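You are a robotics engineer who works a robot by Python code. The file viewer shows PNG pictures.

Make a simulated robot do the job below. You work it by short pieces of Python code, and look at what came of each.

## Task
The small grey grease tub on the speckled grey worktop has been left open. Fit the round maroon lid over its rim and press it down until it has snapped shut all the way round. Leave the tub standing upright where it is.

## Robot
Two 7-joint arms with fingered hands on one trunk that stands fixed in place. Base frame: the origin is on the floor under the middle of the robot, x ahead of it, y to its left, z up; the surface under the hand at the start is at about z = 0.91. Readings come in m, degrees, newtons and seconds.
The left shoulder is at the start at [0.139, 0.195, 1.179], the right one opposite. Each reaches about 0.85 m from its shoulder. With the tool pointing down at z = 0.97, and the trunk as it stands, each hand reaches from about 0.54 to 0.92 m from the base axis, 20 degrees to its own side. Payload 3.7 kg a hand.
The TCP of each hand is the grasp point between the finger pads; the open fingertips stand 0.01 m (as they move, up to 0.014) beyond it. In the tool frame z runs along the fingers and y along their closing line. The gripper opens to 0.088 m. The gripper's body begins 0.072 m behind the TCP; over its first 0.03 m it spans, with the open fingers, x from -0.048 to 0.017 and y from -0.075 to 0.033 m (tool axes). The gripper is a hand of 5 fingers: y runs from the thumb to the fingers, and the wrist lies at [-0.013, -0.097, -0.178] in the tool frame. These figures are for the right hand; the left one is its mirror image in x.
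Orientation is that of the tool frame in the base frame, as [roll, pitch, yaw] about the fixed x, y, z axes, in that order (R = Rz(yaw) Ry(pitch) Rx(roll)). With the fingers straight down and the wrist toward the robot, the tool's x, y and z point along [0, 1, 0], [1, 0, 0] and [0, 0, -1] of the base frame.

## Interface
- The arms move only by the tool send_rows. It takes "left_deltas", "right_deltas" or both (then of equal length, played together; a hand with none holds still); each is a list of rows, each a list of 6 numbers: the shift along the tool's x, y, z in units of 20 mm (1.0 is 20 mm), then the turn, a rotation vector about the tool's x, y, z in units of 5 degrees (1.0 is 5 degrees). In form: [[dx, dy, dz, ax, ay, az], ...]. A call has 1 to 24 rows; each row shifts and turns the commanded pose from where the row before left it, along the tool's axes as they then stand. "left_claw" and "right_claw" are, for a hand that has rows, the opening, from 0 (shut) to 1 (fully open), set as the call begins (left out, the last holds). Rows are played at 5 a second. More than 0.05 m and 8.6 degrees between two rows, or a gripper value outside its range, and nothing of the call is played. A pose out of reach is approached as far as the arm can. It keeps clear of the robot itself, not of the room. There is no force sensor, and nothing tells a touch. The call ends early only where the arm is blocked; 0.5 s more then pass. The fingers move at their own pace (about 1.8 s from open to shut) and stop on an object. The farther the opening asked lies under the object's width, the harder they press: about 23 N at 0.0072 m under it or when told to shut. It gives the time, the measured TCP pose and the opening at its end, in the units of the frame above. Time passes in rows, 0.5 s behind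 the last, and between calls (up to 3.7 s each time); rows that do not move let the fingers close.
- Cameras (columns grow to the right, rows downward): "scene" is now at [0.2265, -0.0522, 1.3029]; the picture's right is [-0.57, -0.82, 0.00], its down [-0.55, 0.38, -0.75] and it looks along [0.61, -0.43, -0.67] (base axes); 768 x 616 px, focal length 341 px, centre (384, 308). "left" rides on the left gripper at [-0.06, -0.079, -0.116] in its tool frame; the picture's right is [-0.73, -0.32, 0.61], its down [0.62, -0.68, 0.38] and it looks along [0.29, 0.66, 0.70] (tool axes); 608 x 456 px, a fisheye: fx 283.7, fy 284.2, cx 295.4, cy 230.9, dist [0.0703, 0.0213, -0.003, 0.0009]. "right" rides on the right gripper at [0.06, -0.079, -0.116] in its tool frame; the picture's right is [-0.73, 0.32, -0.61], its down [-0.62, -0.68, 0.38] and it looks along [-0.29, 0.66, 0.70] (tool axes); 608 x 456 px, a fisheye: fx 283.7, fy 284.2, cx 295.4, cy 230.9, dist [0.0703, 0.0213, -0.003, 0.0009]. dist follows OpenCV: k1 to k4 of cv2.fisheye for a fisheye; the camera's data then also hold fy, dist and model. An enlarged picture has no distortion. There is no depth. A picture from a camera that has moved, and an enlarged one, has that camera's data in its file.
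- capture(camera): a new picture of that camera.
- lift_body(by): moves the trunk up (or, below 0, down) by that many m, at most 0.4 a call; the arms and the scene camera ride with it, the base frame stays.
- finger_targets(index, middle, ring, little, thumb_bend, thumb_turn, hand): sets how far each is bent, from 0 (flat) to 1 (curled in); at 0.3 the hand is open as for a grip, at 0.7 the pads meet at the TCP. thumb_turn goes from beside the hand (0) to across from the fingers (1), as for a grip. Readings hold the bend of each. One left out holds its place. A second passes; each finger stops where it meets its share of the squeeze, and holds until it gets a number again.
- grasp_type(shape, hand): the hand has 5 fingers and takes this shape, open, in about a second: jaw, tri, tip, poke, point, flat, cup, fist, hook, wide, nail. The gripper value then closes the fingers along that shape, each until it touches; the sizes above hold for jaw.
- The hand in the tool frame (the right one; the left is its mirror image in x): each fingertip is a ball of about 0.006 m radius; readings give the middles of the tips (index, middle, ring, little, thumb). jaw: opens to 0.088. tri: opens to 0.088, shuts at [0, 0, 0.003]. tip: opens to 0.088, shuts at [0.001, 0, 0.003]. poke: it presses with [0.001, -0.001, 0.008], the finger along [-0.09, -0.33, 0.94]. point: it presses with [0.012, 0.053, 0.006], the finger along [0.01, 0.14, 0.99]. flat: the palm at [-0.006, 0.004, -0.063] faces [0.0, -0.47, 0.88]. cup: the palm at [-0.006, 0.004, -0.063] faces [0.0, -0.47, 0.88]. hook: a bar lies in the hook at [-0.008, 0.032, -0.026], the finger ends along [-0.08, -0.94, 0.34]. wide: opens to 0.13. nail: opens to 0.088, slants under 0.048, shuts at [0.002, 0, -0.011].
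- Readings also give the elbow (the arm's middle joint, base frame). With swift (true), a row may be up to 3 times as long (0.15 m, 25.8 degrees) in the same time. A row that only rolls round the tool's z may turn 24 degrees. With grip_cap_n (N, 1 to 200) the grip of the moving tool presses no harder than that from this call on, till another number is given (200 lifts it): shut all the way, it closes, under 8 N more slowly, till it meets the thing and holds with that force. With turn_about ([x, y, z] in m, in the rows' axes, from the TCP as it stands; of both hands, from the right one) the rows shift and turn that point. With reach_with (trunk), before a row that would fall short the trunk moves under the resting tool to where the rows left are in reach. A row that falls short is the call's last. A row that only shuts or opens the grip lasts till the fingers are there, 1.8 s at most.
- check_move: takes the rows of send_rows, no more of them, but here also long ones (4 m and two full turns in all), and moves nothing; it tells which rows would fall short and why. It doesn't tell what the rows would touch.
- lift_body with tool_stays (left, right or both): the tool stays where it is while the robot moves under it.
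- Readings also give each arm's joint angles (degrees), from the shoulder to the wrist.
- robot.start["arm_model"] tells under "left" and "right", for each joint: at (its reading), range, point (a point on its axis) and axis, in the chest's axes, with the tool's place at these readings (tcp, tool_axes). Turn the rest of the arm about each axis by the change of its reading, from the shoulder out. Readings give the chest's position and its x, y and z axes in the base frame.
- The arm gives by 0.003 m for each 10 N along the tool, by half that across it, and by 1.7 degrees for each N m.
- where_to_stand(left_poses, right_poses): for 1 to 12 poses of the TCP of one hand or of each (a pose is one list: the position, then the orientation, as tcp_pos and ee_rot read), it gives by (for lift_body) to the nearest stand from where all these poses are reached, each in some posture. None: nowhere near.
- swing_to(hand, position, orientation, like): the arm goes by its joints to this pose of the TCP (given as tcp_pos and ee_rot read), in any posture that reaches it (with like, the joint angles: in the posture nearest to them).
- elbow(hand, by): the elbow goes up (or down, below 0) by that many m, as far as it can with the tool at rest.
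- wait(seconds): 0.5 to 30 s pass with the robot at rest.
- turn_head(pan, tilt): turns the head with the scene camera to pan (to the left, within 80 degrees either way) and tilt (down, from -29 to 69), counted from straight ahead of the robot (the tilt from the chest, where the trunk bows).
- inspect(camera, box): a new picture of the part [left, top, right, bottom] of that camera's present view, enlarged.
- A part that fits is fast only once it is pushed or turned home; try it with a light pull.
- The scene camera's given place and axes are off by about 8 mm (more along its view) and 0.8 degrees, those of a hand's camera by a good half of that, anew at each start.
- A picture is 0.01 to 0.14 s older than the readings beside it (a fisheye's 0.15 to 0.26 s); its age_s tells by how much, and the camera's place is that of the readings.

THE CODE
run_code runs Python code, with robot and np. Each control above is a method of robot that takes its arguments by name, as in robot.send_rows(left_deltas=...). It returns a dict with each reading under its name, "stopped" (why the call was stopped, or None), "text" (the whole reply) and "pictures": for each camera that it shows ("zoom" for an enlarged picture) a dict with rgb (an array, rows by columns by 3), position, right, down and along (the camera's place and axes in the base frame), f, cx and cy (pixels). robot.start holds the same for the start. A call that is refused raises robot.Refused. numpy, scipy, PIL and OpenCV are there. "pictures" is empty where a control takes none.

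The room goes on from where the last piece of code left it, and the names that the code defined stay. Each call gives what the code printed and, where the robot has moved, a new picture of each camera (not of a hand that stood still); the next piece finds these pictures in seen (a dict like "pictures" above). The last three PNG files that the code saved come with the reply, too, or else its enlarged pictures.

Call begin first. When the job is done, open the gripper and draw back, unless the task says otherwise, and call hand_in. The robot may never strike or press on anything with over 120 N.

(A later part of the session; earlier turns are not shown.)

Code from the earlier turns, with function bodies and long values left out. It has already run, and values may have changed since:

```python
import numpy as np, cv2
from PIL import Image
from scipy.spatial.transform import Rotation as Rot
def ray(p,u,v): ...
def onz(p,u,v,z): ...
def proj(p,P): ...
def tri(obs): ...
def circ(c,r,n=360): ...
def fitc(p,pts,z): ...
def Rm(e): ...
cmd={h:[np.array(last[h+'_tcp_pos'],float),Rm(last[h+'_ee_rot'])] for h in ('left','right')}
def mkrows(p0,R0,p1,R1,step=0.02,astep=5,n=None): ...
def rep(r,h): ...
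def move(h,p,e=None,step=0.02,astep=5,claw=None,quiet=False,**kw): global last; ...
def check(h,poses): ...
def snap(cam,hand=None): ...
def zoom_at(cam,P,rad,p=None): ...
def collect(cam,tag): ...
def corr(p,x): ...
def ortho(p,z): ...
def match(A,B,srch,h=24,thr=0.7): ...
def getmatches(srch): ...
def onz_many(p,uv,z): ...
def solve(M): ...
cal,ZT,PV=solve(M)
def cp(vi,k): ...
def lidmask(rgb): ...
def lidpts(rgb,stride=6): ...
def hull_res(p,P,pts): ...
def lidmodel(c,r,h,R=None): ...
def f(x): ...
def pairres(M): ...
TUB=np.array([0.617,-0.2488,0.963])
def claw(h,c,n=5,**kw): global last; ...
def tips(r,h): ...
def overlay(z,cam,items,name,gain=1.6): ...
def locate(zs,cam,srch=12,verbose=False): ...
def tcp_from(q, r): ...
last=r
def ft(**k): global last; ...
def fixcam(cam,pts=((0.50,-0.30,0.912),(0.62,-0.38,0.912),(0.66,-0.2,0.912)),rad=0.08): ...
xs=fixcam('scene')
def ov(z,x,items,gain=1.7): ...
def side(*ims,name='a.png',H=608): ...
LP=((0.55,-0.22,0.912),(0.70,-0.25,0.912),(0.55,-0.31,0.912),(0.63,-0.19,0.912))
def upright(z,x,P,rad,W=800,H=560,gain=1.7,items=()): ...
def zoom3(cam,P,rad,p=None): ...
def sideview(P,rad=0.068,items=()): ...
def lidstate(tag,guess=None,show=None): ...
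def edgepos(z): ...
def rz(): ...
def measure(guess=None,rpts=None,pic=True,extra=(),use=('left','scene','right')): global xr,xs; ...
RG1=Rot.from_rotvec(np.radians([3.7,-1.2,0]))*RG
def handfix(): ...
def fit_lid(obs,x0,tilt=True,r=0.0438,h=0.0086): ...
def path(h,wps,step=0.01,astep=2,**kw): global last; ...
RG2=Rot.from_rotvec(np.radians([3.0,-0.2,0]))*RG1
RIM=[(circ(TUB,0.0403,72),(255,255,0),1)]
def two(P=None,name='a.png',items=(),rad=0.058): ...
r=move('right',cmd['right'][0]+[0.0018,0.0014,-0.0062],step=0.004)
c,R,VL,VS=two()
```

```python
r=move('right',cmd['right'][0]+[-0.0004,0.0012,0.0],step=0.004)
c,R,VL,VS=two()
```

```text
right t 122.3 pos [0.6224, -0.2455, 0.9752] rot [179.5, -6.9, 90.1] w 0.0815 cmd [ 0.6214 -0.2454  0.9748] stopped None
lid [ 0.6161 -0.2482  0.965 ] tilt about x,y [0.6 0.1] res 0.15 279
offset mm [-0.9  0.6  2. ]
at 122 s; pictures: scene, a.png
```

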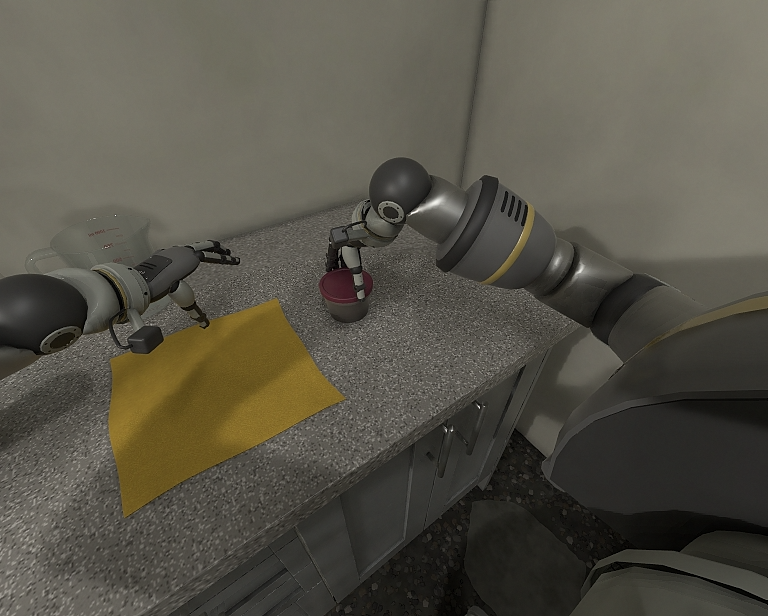

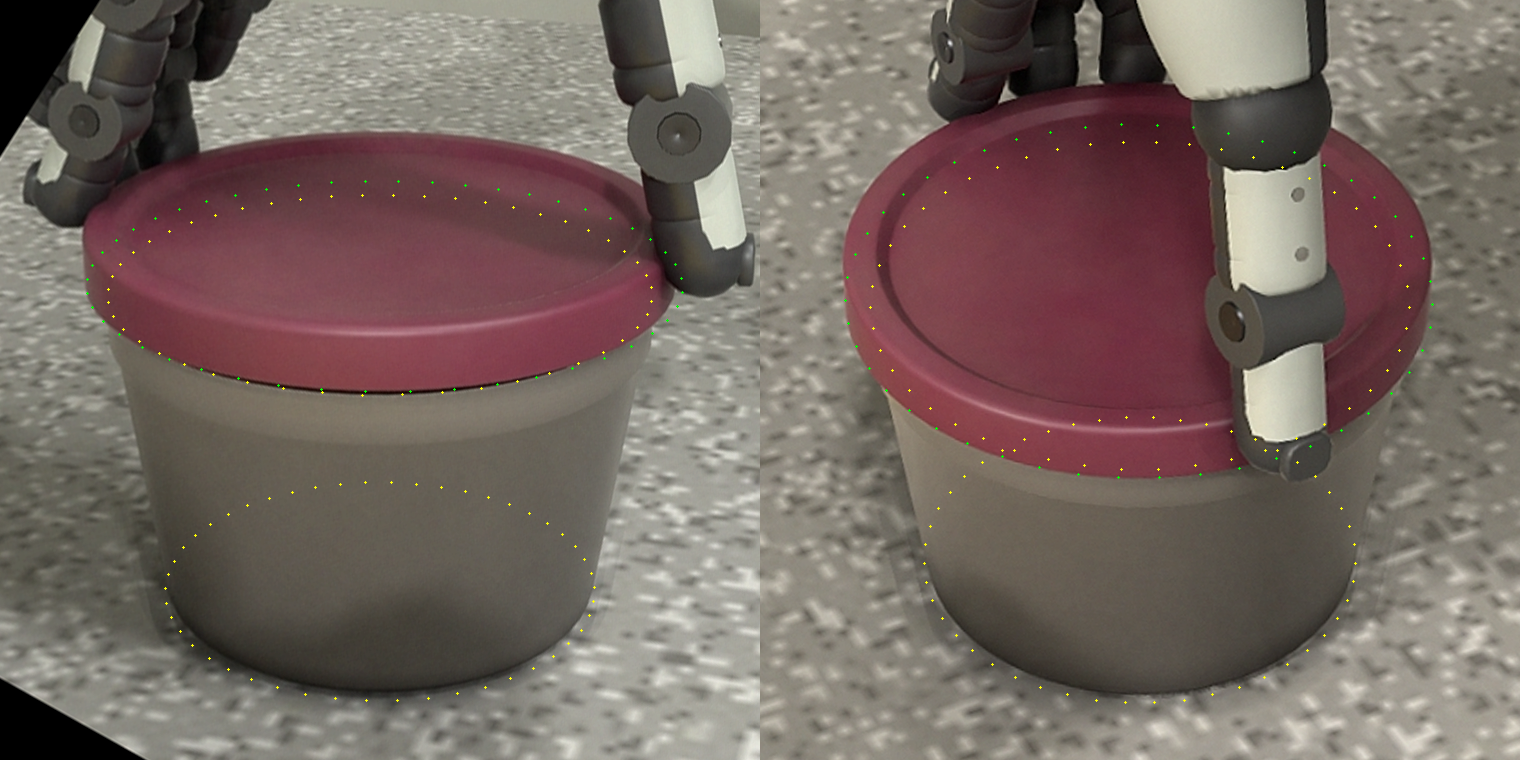

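```python
r=move('right',cmd['right'][0]+[0.0,-0.0003,-0.0045],step=0.0015)
r=robot.wait(seconds=0.5);print(r['right_tcp_pos'],r['right_bend'],r['right_grip_width'],edgepos(rz()))
c,R,VL,VS=two()
```

```text
right t 123.5 pos [0.6225, -0.2455, 0.9702] rot [179.5, -6.9, 90.1] w 0.0815 cmd [ 0.6214 -0.2457  0.9703] stopped None
[0.6225, -0.2453, 0.9702] [0.31, 0.31, 0.35, 0.37, 0.34, 0.97] 0.0815 (np.int64(149), np.int64(79), 102808, np.float64(316.6), np.float64(263.4))
lid [ 0.6174 -0.2487  0.9597] tilt about x,y [0.2 0.1] res 0.12 277
offset mm [ 0.4  0.1 -3.3]
at 124 s; pictures: scene, right, a.png
```

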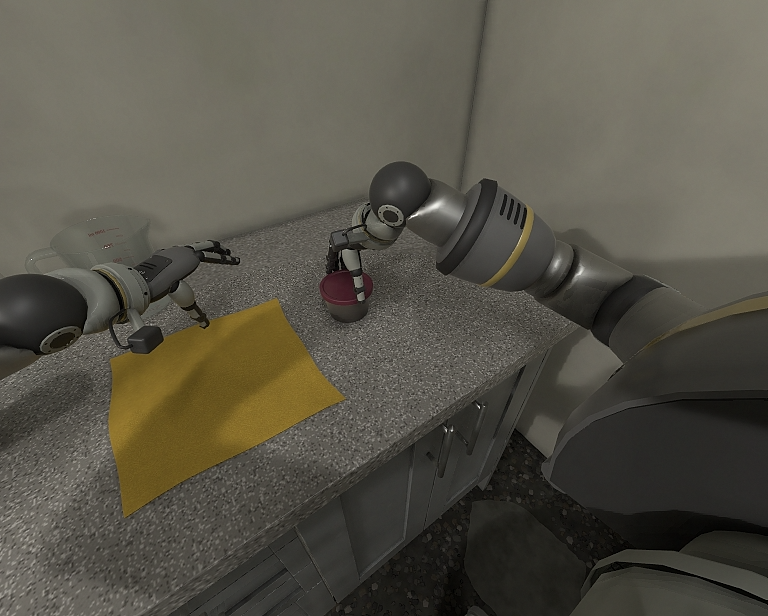

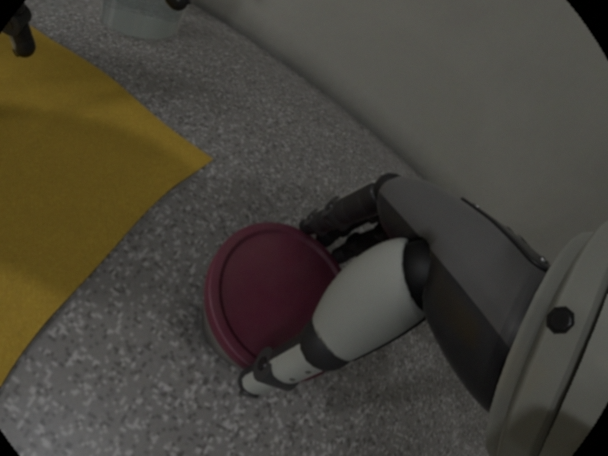

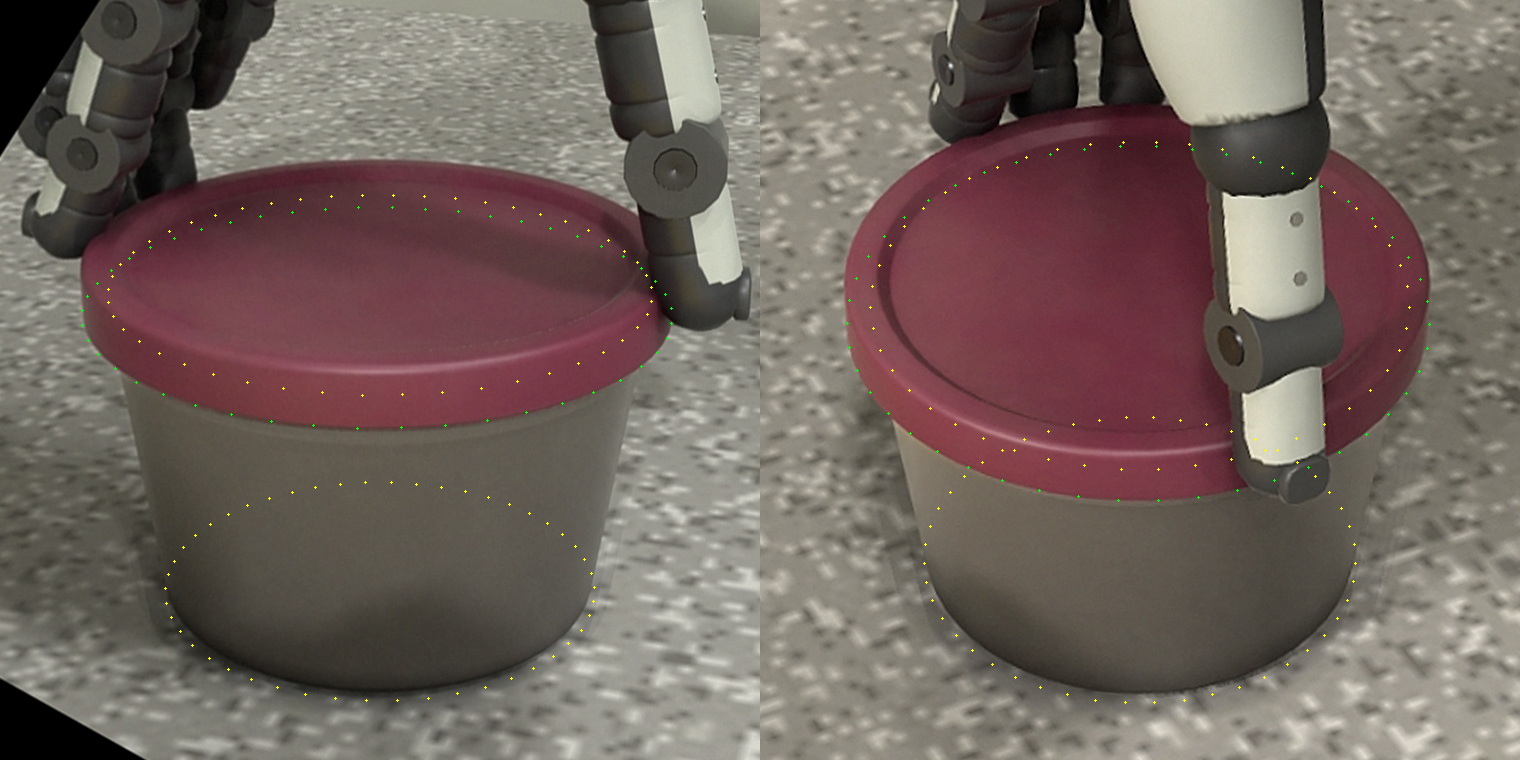

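```python
r=move('right',cmd['right'][0]+[0.0,0.0,-0.002],step=0.001)
r=robot.wait(seconds=0.5);print(r['right_tcp_pos'],r['right_bend'],r['right_grip_width'],edgepos(rz()))
c,R,VL,VS=two()
```

```text
right t 124.7 pos [0.6216, -0.2459, 0.9682] rot [179.5, -6.9, 90.1] w 0.0815 cmd [ 0.6214 -0.2457  0.9683] stopped None
[0.6216, -0.2458, 0.9681] [0.31, 0.31, 0.35, 0.37, 0.34, 0.97] 0.0815 (np.int64(149), np.int64(79), 102816, np.float64(316.6), np.float64(263.4))
lid [ 0.6174 -0.2487  0.9583] tilt about x,y [0.2 0.1] res 0.12 277
offset mm [ 0.4  0.1 -4.7]
at 125 s; pictures: scene, a.png
```

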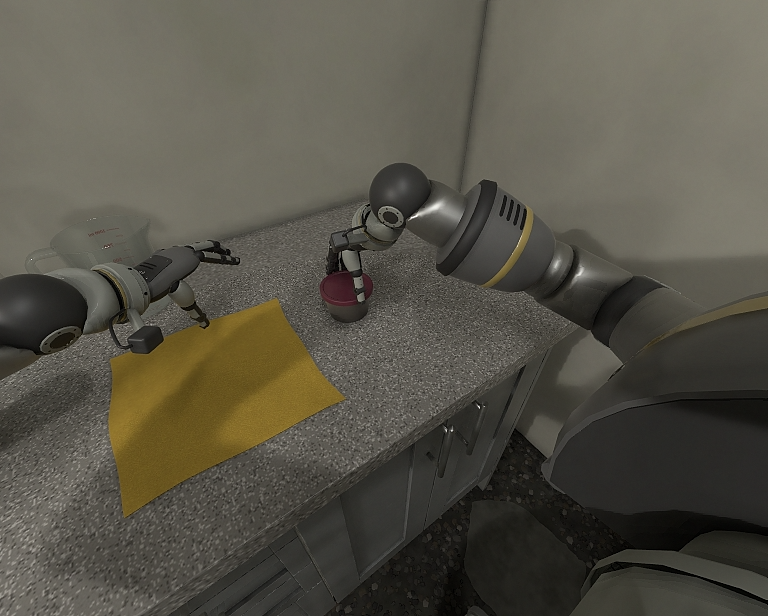

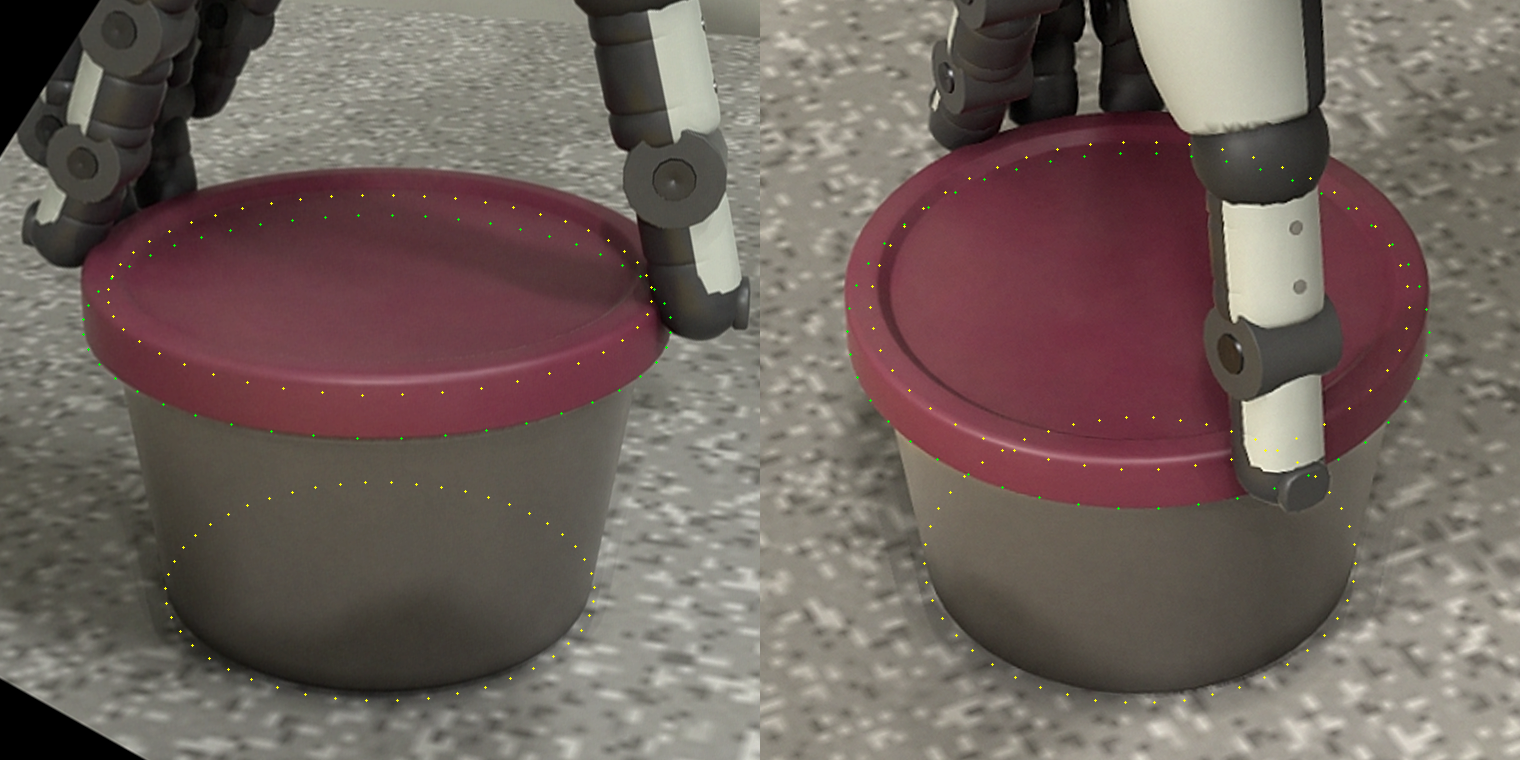

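```python
r=move('right',cmd['right'][0]+[0.0,0.0,-0.0015],step=0.001)
r=robot.wait(seconds=0.5);print(r['right_tcp_pos'],r['right_bend'],r['right_grip_width'],edgepos(rz()))
c,R,VL,VS=two()
```

```text
right t 126.0 pos [0.6203, -0.2457, 0.9677] rot [179.5, -6.9, 90.1] w 0.0815 cmd [ 0.6214 -0.2457  0.9668] stopped None
[0.6202, -0.2458, 0.9677] [0.31, 0.31, 0.36, 0.37, 0.34, 0.97] 0.0815 (np.int64(149), np.int64(78), 103298, np.float64(316.6), np.float64(262.1))
lid [ 0.617  -0.2493  0.9575] tilt about x,y [ 0.2 -0. ] res 0.13 283
offset mm [ 0.  -0.5 -5.5]
at 126 s; pictures: scene, a.png
```

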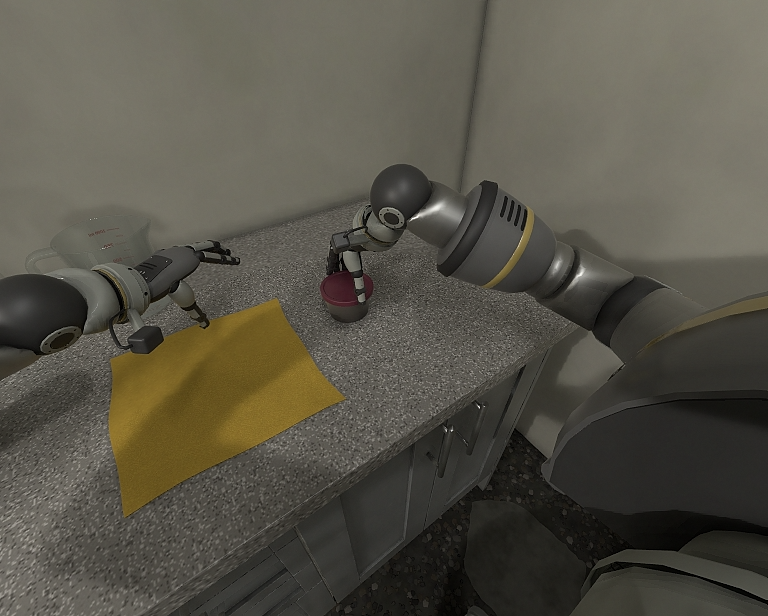

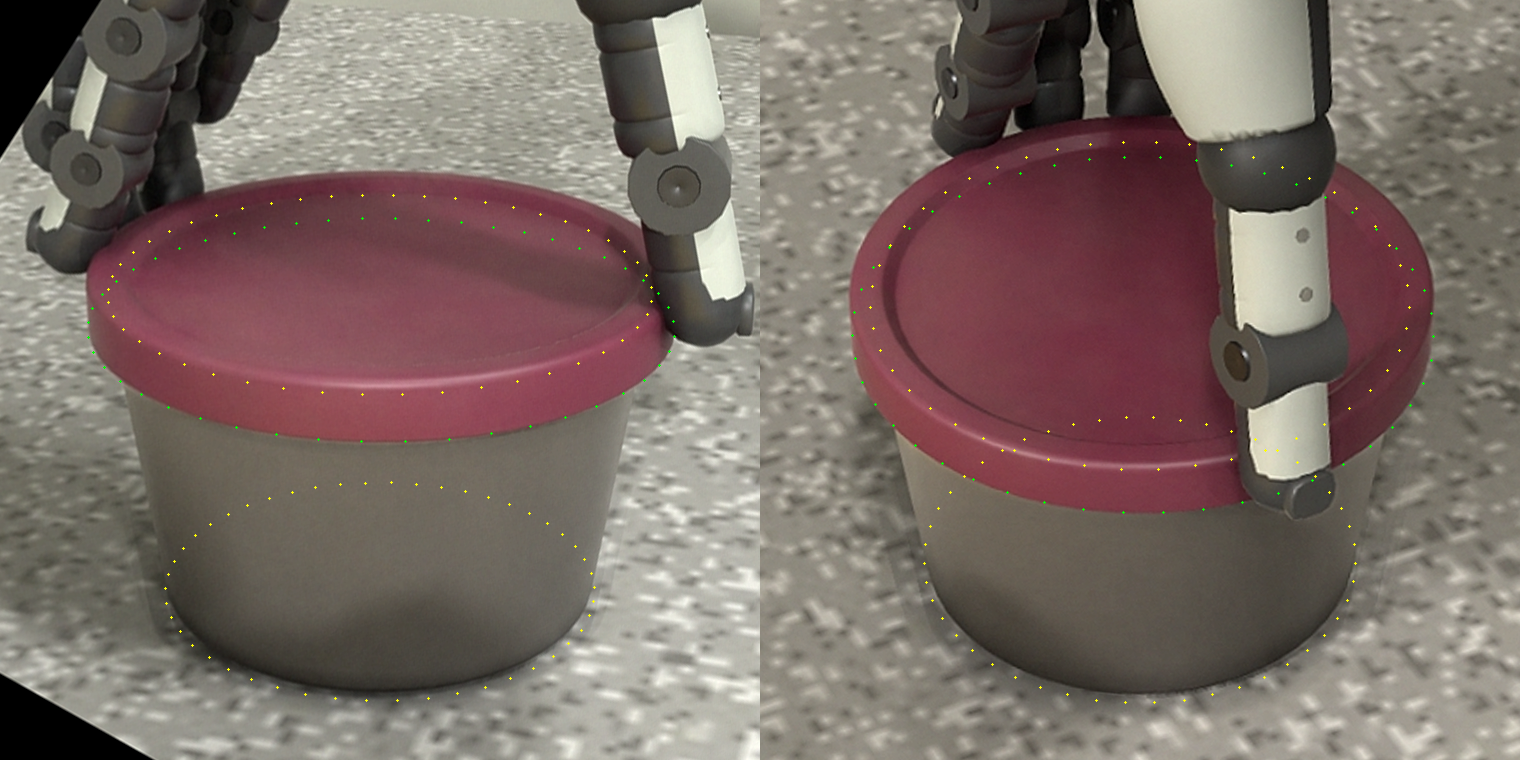

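```python
claw('right',0.88,6,grip_cap_n=200)
r=move('right',cmd['right'][0]+[0,0,0.05],step=0.008)
c,R,VL,VS=two();VL0,VS0=VL,VS
```

```text
0.88 0.1156 [0.21, 0.21, 0.19, 0.1, 0.0, 1.0] [[0.0046, 0.0619, -0.0062], [-0.0101, 0.0635, -0.0058], [-0.0236, 0.0643, -0.0083], [-0.0367, 0.0595, -0.0262], [-0.0005, -0.064, -0.0062]] [0.6216, -0.2469, 0.9677] [179.5, -6.9, 90.1]
right t 130.8 pos [0.6208, -0.2459, 1.0173] rot [179.5, -6.9, 90.1] w 0.1156 cmd [ 0.6214 -0.2457  1.0168] stopped None
lid [ 0.6171 -0.2493  0.9576] tilt about x,y [0.2 0.2] res 0.12 392
offset mm [ 0.1 -0.5 -5.4]
at 131 s; pictures: scene, right, a.png
```

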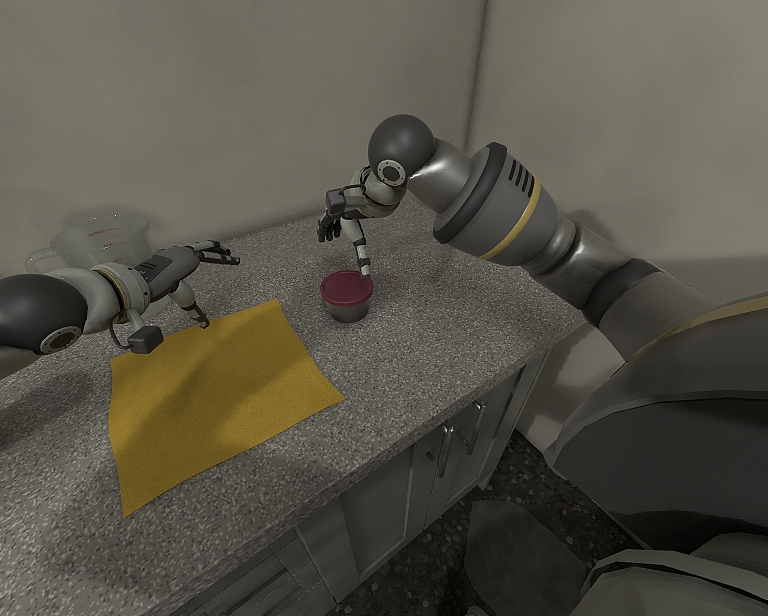

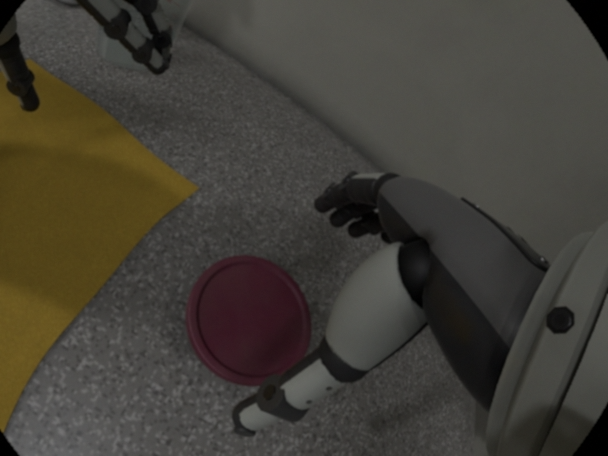

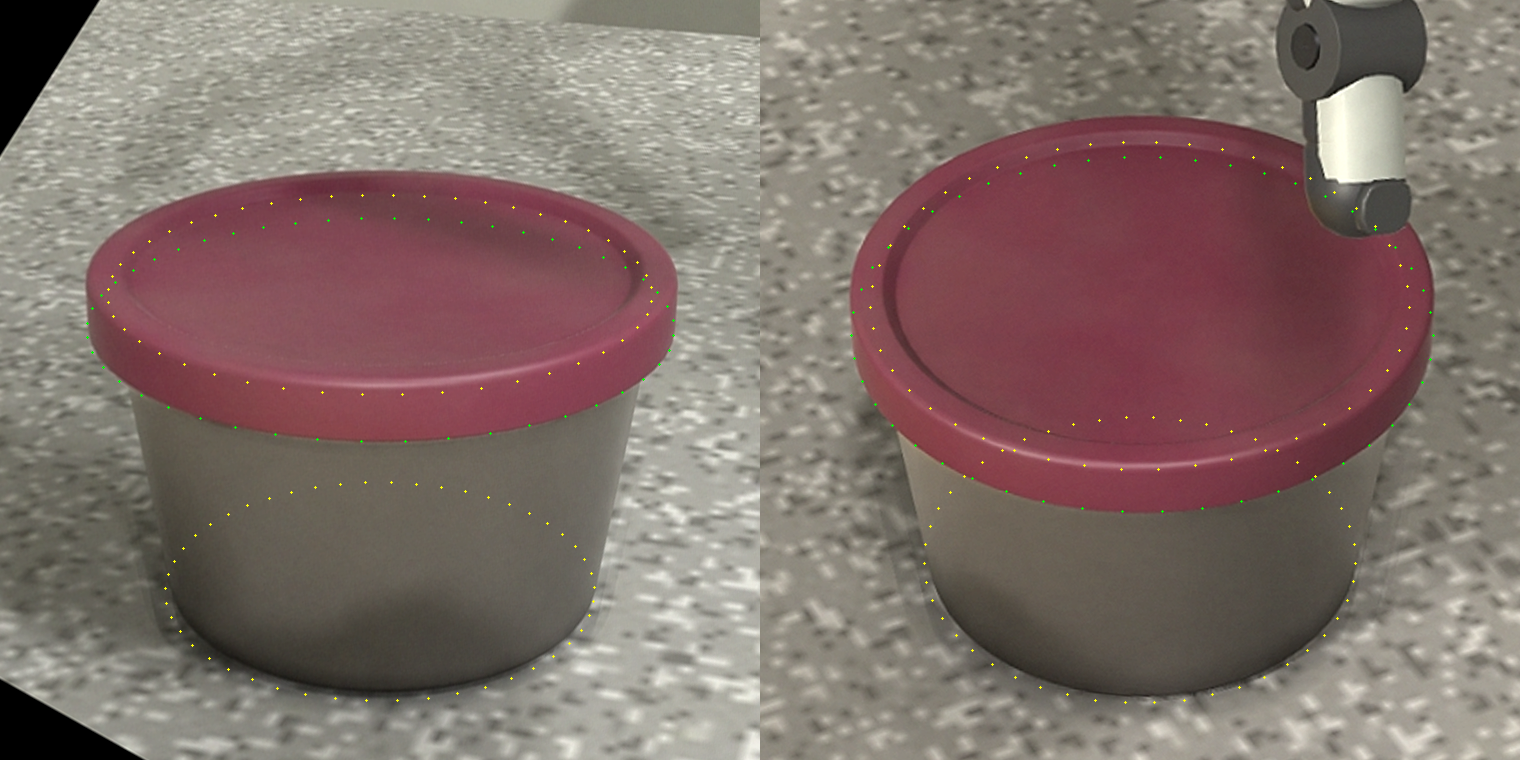

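```python
r=move('right',[0.617,-0.249,1.03],[180,0,90],step=0.01)
r=robot.grasp_type(shape='fist',hand='right');r=robot.wait(seconds=1.5);last=r
print(r['right_bend'],r['right_fingertips'],r['right_elbow'])
P=np.array([0.617,-0.249,1.035])
it=[(np.array([r['right_tcp_pos']]),(0,255,0),5)]
A=upright(zoom3('left',P,0.1),cal['left'],P,0.09,W=760,H=760,items=it)
B=upright(zoom_at('scene',P,0.11),xs,P,0.09,W=760,H=760,items=it)
Image.fromarray(np.hstack([A,B])).save('a.png')
```

```text
right t 131.6 pos [0.617, -0.2504, 1.0297] rot [179.9, 0.1, 90.1] w 0.1156 cmd [ 0.617 -0.249  1.03 ] stopped None
[1.0, 1.0, 1.0, 1.0, 0.85, 0.84] [[0.0052, -0.0038, -0.0483], [-0.0077, -0.006, -0.0481], [-0.0205, -0.0084, -0.0528], [-0.0311, -0.0084, -0.0559], [0.0168, 0.0145, -0.0154]] [0.3196, -0.4469, 1.0611]
at 135 s; pictures: scene, right, a.png
```

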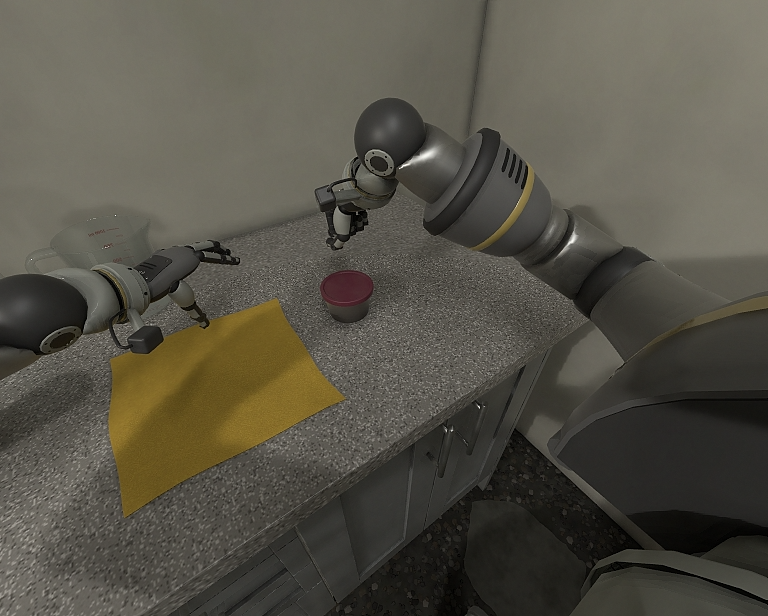

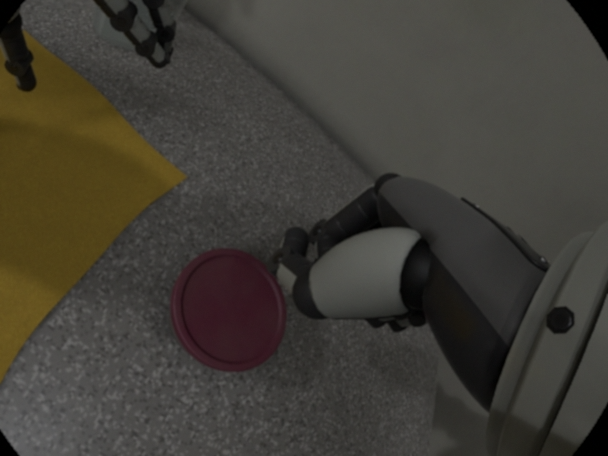

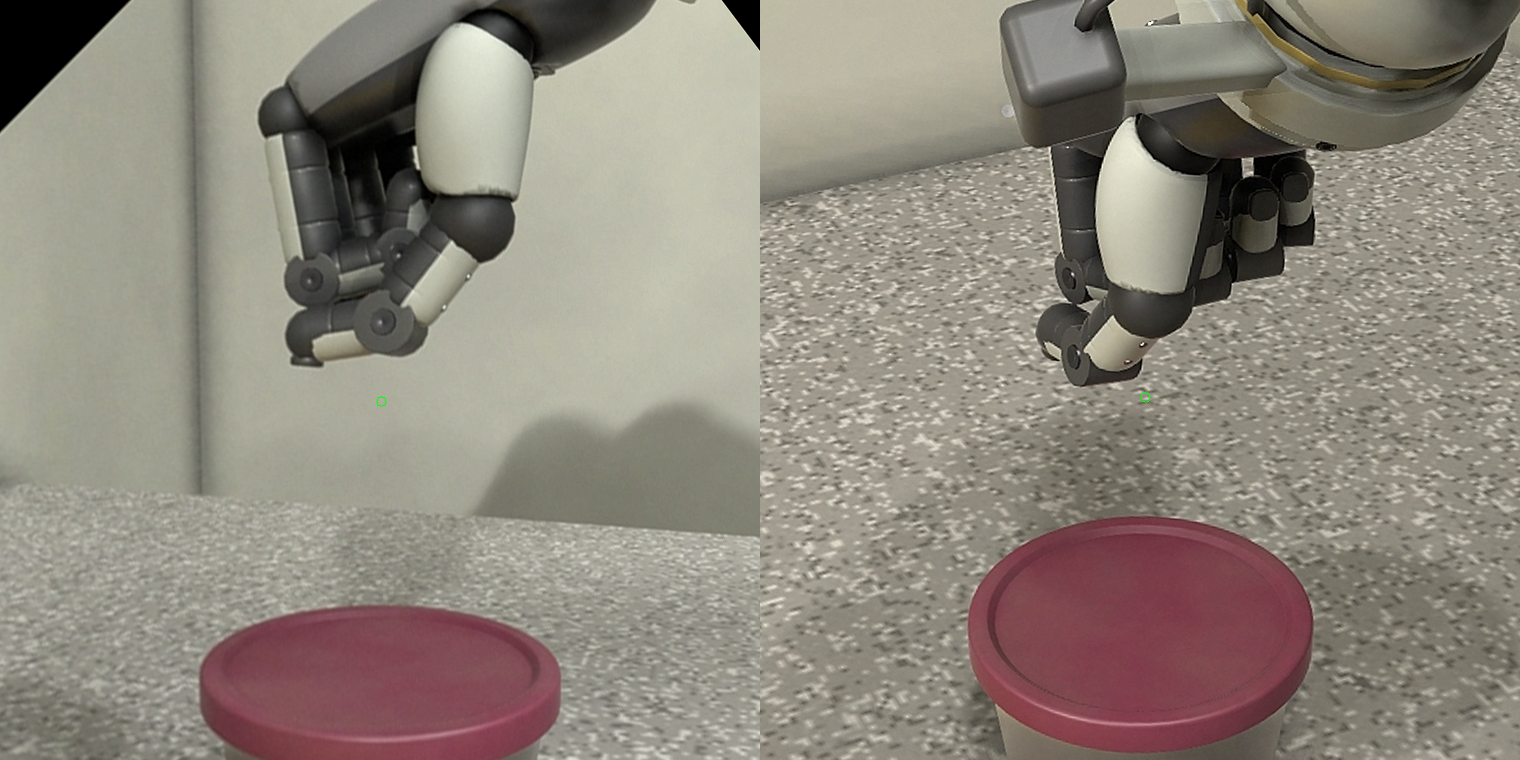

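```python
ft(thumb_bend=0.2);r=robot.wait(seconds=1)
ft(thumb_turn=0.0,thumb_bend=0.1);r=robot.wait(seconds=1.5);last=r
print(r['right_bend'],r['right_fingertips'],r['right_tcp_pos'])
P=np.array([0.617,-0.249,1.05])
it=[(np.array([r['right_tcp_pos']]),(0,255,0),5)]
zA=zoom3('left',P,0.1);zB=zoom_at('scene',P,0.1)
A=upright(zA,cal['left'],P,0.08,W=760,H=760,items=it)
B=upright(zB,xs,P,0.08,W=760,H=760,items=it)
Image.fromarray(np.hstack([A,B])).save('a.png')
```

```text
{'thumb_bend': 0.2} 0.0557 [1.0, 1.0, 1.0, 1.0, 0.12, 0.88] [[0.005, -0.0048, -0.0496], [-0.0077, -0.006, -0.0481], [-0.0205, -0.0084, -0.0528], [-0.0311, -0.0084, -0.0559], [0.0155, -0.0571, -0.0021]]
{'thumb_turn': 0.0, 'thumb_bend': 0.1} 0.066 [1.0, 1.0, 1.0, 1.0, 0.06, 0.54] [[0.005, -0.0048, -0.0496], [-0.0077, -0.006, -0.0481], [-0.0205, -0.0084, -0.0528], [-0.0311, -0.0084, -0.0559], [0.0595, -0.0591, -0.0232]]
[1.0, 1.0, 1.0, 1.0, 0.02, 0.06] [[0.005, -0.0048, -0.0496], [-0.0077, -0.006, -0.0481], [-0.0205, -0.0084, -0.0528], [-0.0311, -0.0084, -0.0559], [0.0902, -0.0367, -0.0718]] [0.617, -0.2504, 1.0297]
at 140 s; pictures: scene, right, a.png
```

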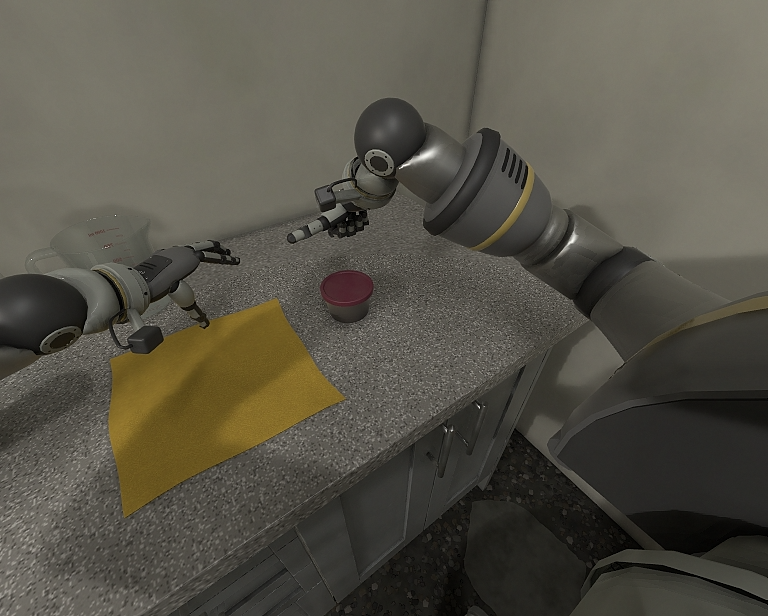

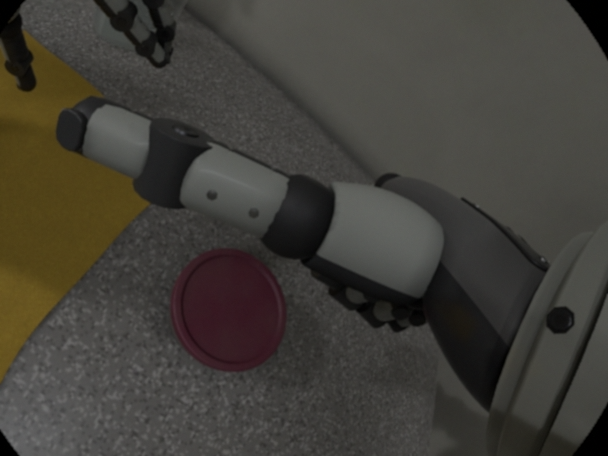

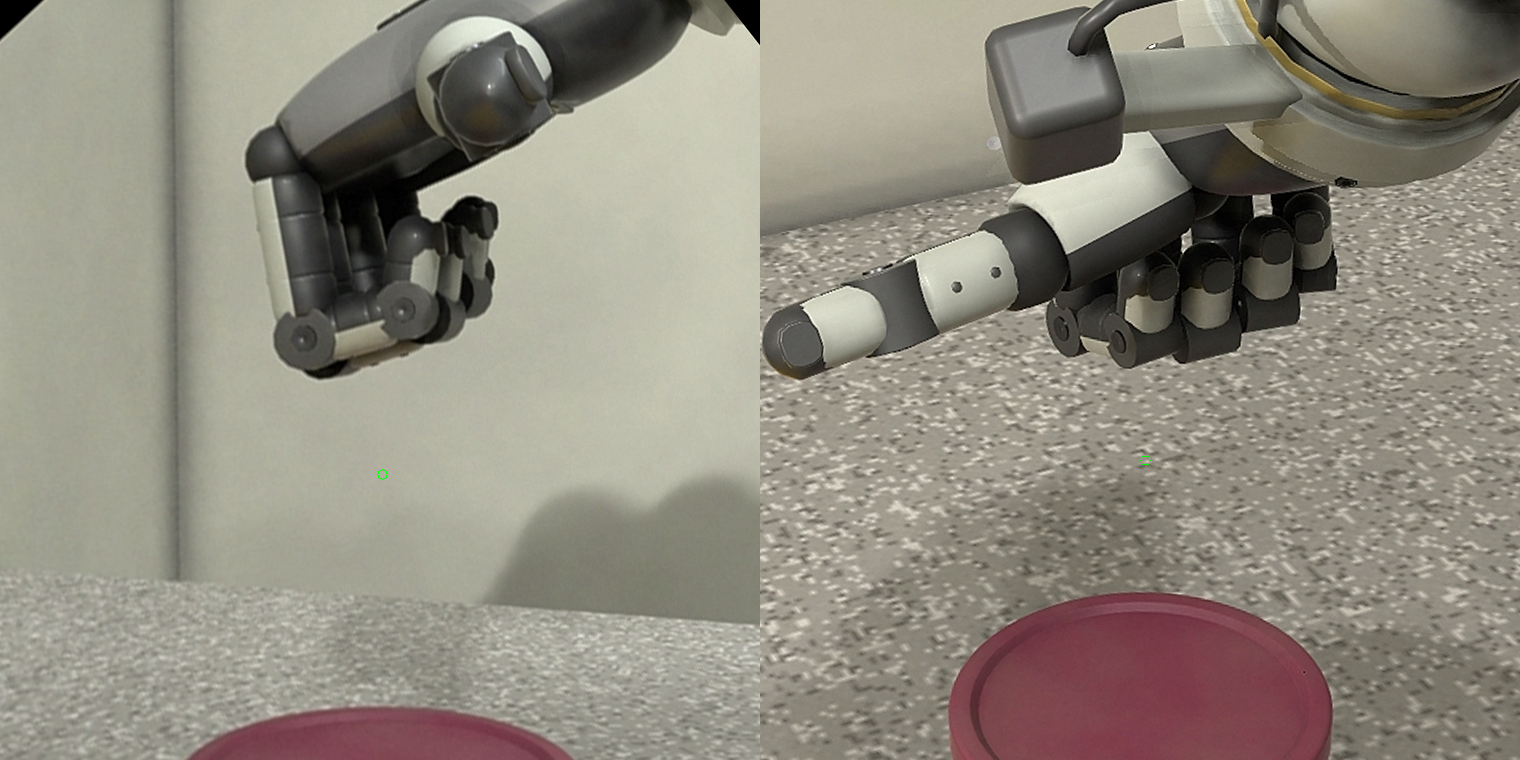

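```python
TUB0=TUB.copy()
r=move('right',[0.6018,-0.2450,0.99],step=0.012)
r=move('right',[0.6018,-0.2450,0.950],step=0.008);print(r['right_elbow'])
c,R,VL,VS=two(name='a.png')
for z in (0.944,0.941,0.938,0.935):
    r=move('right',[0.6018,-0.2450,z],step=0.002,quiet=True)
    if r['stopped']: break
    r=robot.wait(seconds=0.5)
    print(z,r['right_tcp_pos'],r['right_ee_rot'],r['right_bend'],r['right_elbow'],'F~',round((r['right_tcp_pos'][2]-z)/0.0003))
    c,R,VL,VS=two(name='b.png')
    if np.linalg.norm(c[:2]-TUB0[:2])>0.003: break
```

```text
right t 140.8 pos [0.6008, -0.246, 0.989] rot [179.9, 0.1, 90.0] w 0.0797 cmd [ 0.6018 -0.245   0.99  ] stopped None
right t 142.2 pos [0.602, -0.2456, 0.9493] rot [179.9, 0.0, 90.1] w 0.0797 cmd [ 0.6018 -0.245   0.95  ] stopped None
[0.2892, -0.459, 1.0353]
lid [ 0.6172 -0.249   0.9576] tilt about x,y [0.3 0.1] res 0.14 292
offset mm [ 0.2 -0.2 -5.4]
0.944 [0.6025, -0.2455, 0.9449] [179.8, -0.1, 89.9] [1.0, 1.0, 1.0, 1.0, 0.0, 0.05] [0.2863, -0.4573, 1.0347] F~ 3
lid [ 0.6172 -0.2487  0.9576] tilt about x,y [0.5 0. ] res 0.14 285
offset mm [ 0.2  0.1 -5.4]
0.941 [0.6017, -0.246, 0.9464] [179.5, -0.1, 90.0] [1.0, 1.0, 1.0, 1.0, 0.0, 0.05] [0.2861, -0.4599, 1.0348] F~ 18
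lid [ 0.6171 -0.2487  0.9577] tilt about x,y [0.5 0. ] res 0.15 283
offset mm [ 0.1  0.1 -5.3]
0.938 [0.6015, -0.2458, 0.9462] [179.0, 0.1, 89.9] [1.0, 1.0, 1.0, 1.0, 0.0, 0.05] [0.286, -0.4608, 1.0324] F~ 27
lid [ 0.617  -0.2488  0.9576] tilt about x,y [ 0.5 -0. ] res 0.16 286
offset mm [ 0.   0.  -5.4]
0.935 [0.6021, -0.2459, 0.946] [178.6, 0.1, 90.0] [1.0, 1.0, 1.0, 1.0, 0.0, 0.05] [0.2843, -0.4562, 1.0329] F~ 37
lid [ 0.6168 -0.2486  0.9577] tilt about x,y [0.5 0. ] res 0.13 279
offset mm [-0.2  0.2 -5.3]
at 147 s; pictures: scene, right, a.png, b.png
```

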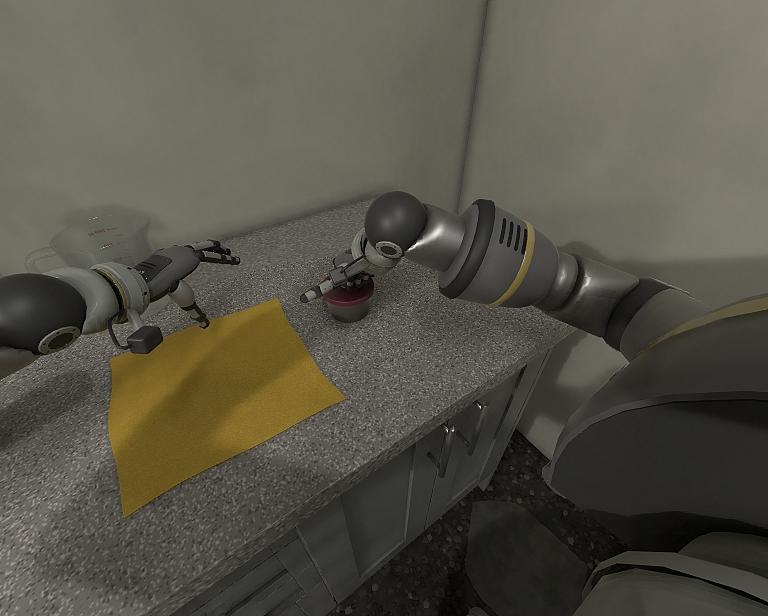

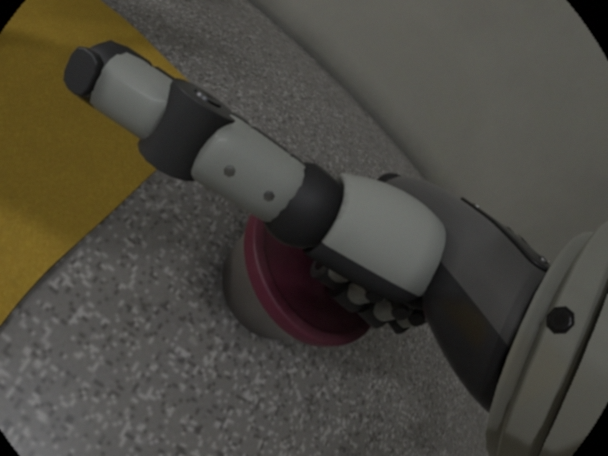

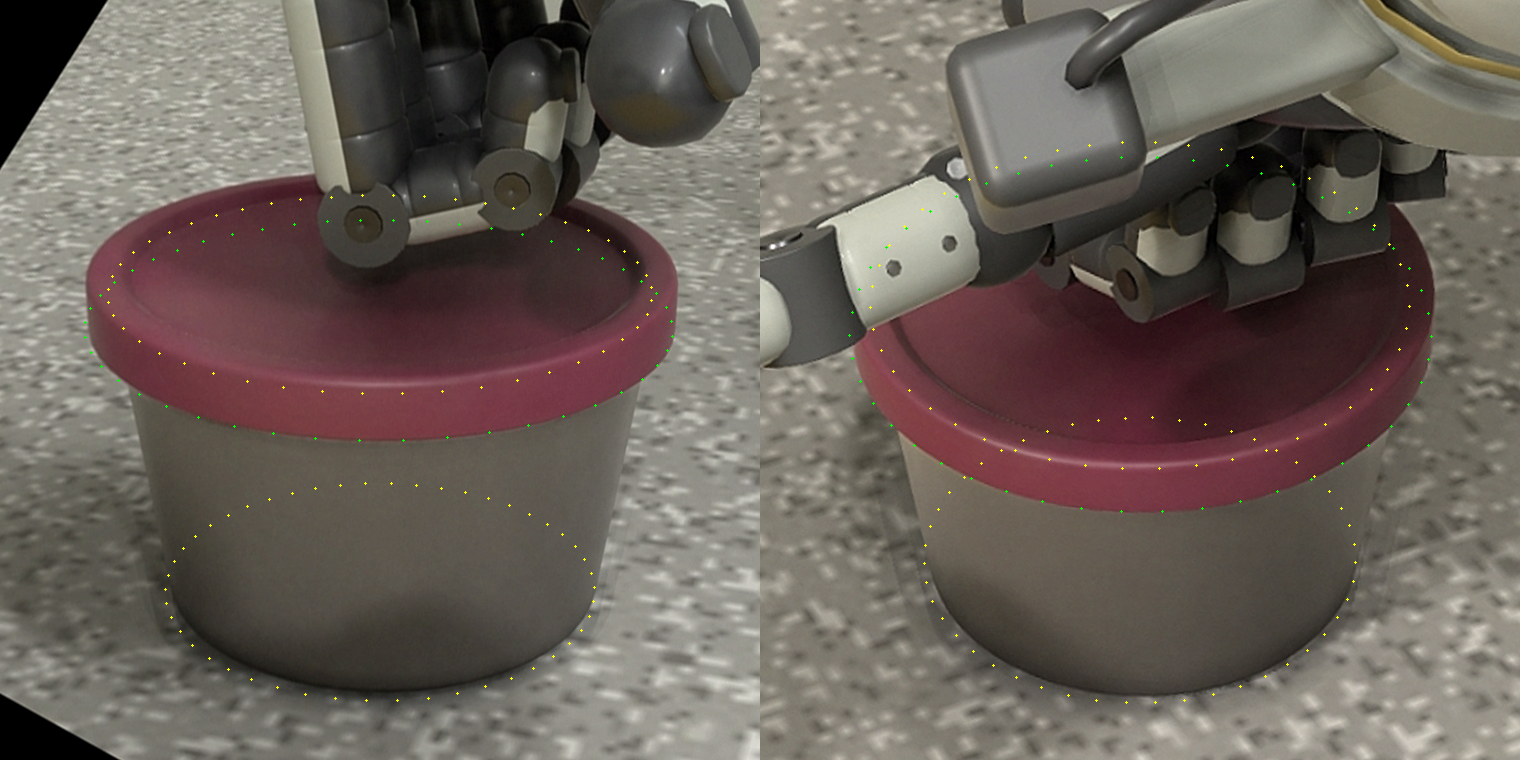

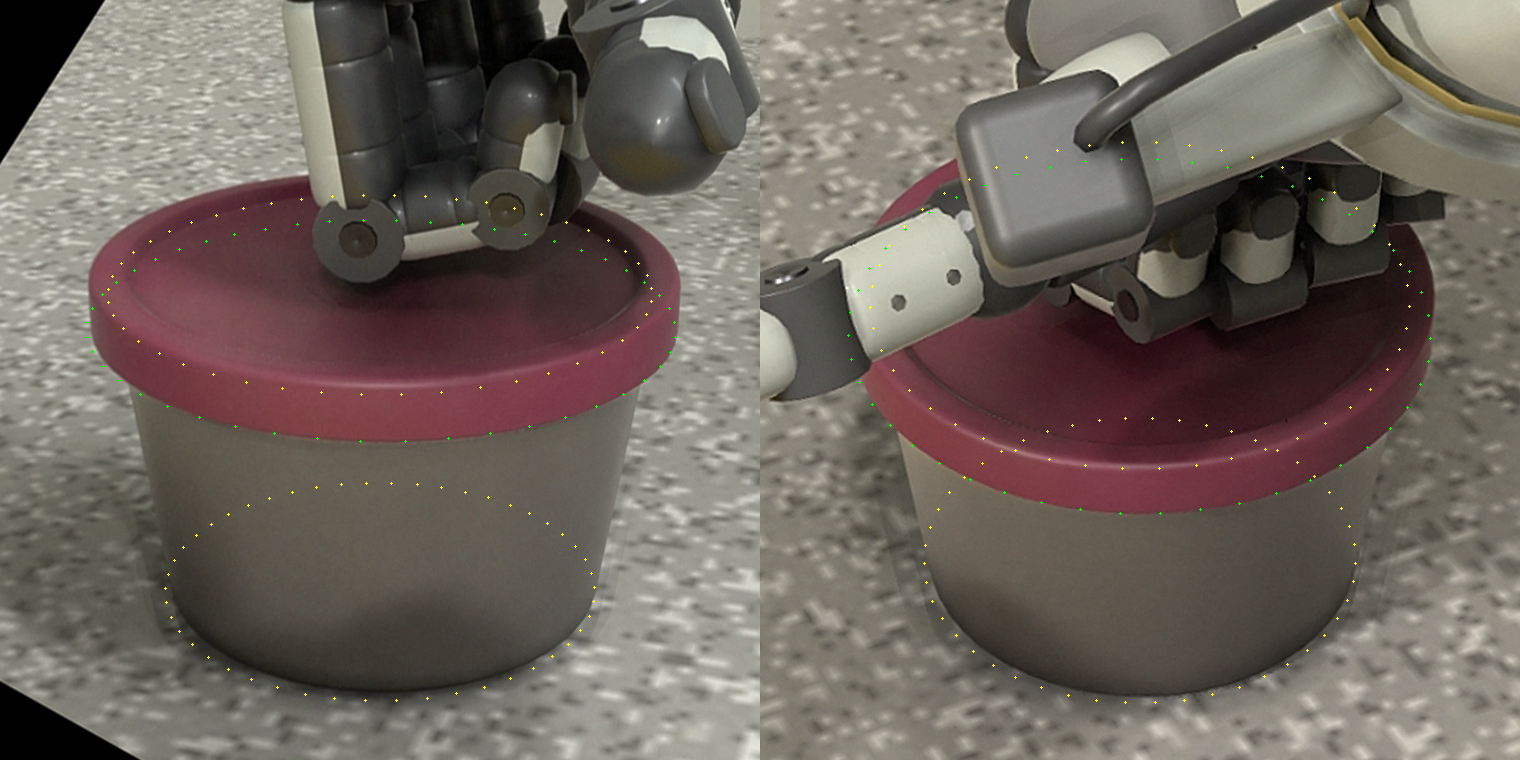

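```python
for z in (0.932,0.929):
    r=move('right',[0.6018,-0.2450,z],step=0.002,quiet=True)
    if r['stopped']: break
    r=robot.wait(seconds=0.7)
    print(z,r['right_tcp_pos'],r['right_ee_rot'],r['right_bend'],r['right_elbow'],'F~',round((r['right_tcp_pos'][2]-z)/0.0003))
    c,R,VL,VS=two(name='a.png')
    if np.linalg.norm(c[:2]-TUB0[:2])>0.003: break
r=move('right',[0.6018,-0.2450,0.953],step=0.004)
r=robot.wait(seconds=0.5)
c,R,VL,VS=two(name='b.png')
```

```text
0.932 [0.6034, -0.2456, 0.9452] [178.4, 0.2, 90.0] [1.0, 1.0, 1.0, 1.0, 0.0, 0.05] [0.2843, -0.4562, 1.0329] F~ 44
lid [ 0.6167 -0.2488  0.9577] tilt about x,y [ 0.6 -0.1] res 0.15 281
offset mm [-0.3  0.  -5.3]
0.929 [0.604, -0.2455, 0.945] [178.1, 0.2, 90.1] [1.0, 1.0, 1.0, 1.0, 0.0, 0.05] [0.2829, -0.4588, 1.0339] F~ 53
lid [ 0.6166 -0.2487  0.9577] tilt about x,y [0.5 0.1] res 0.14 281
offset mm [-0.4  0.1 -5.3]
right t 151.6 pos [0.601, -0.2462, 0.9524] rot [-180.0, -0.1, 89.9] w 0.0797 cmd [ 0.6018 -0.245   0.953 ] stopped None
lid [ 0.6167 -0.2491  0.9576] tilt about x,y [0.4 0.1] res 0.14 297
offset mm [-0.3 -0.3 -5.4]
at 152 s; pictures: scene, right, a.png, b.png
```

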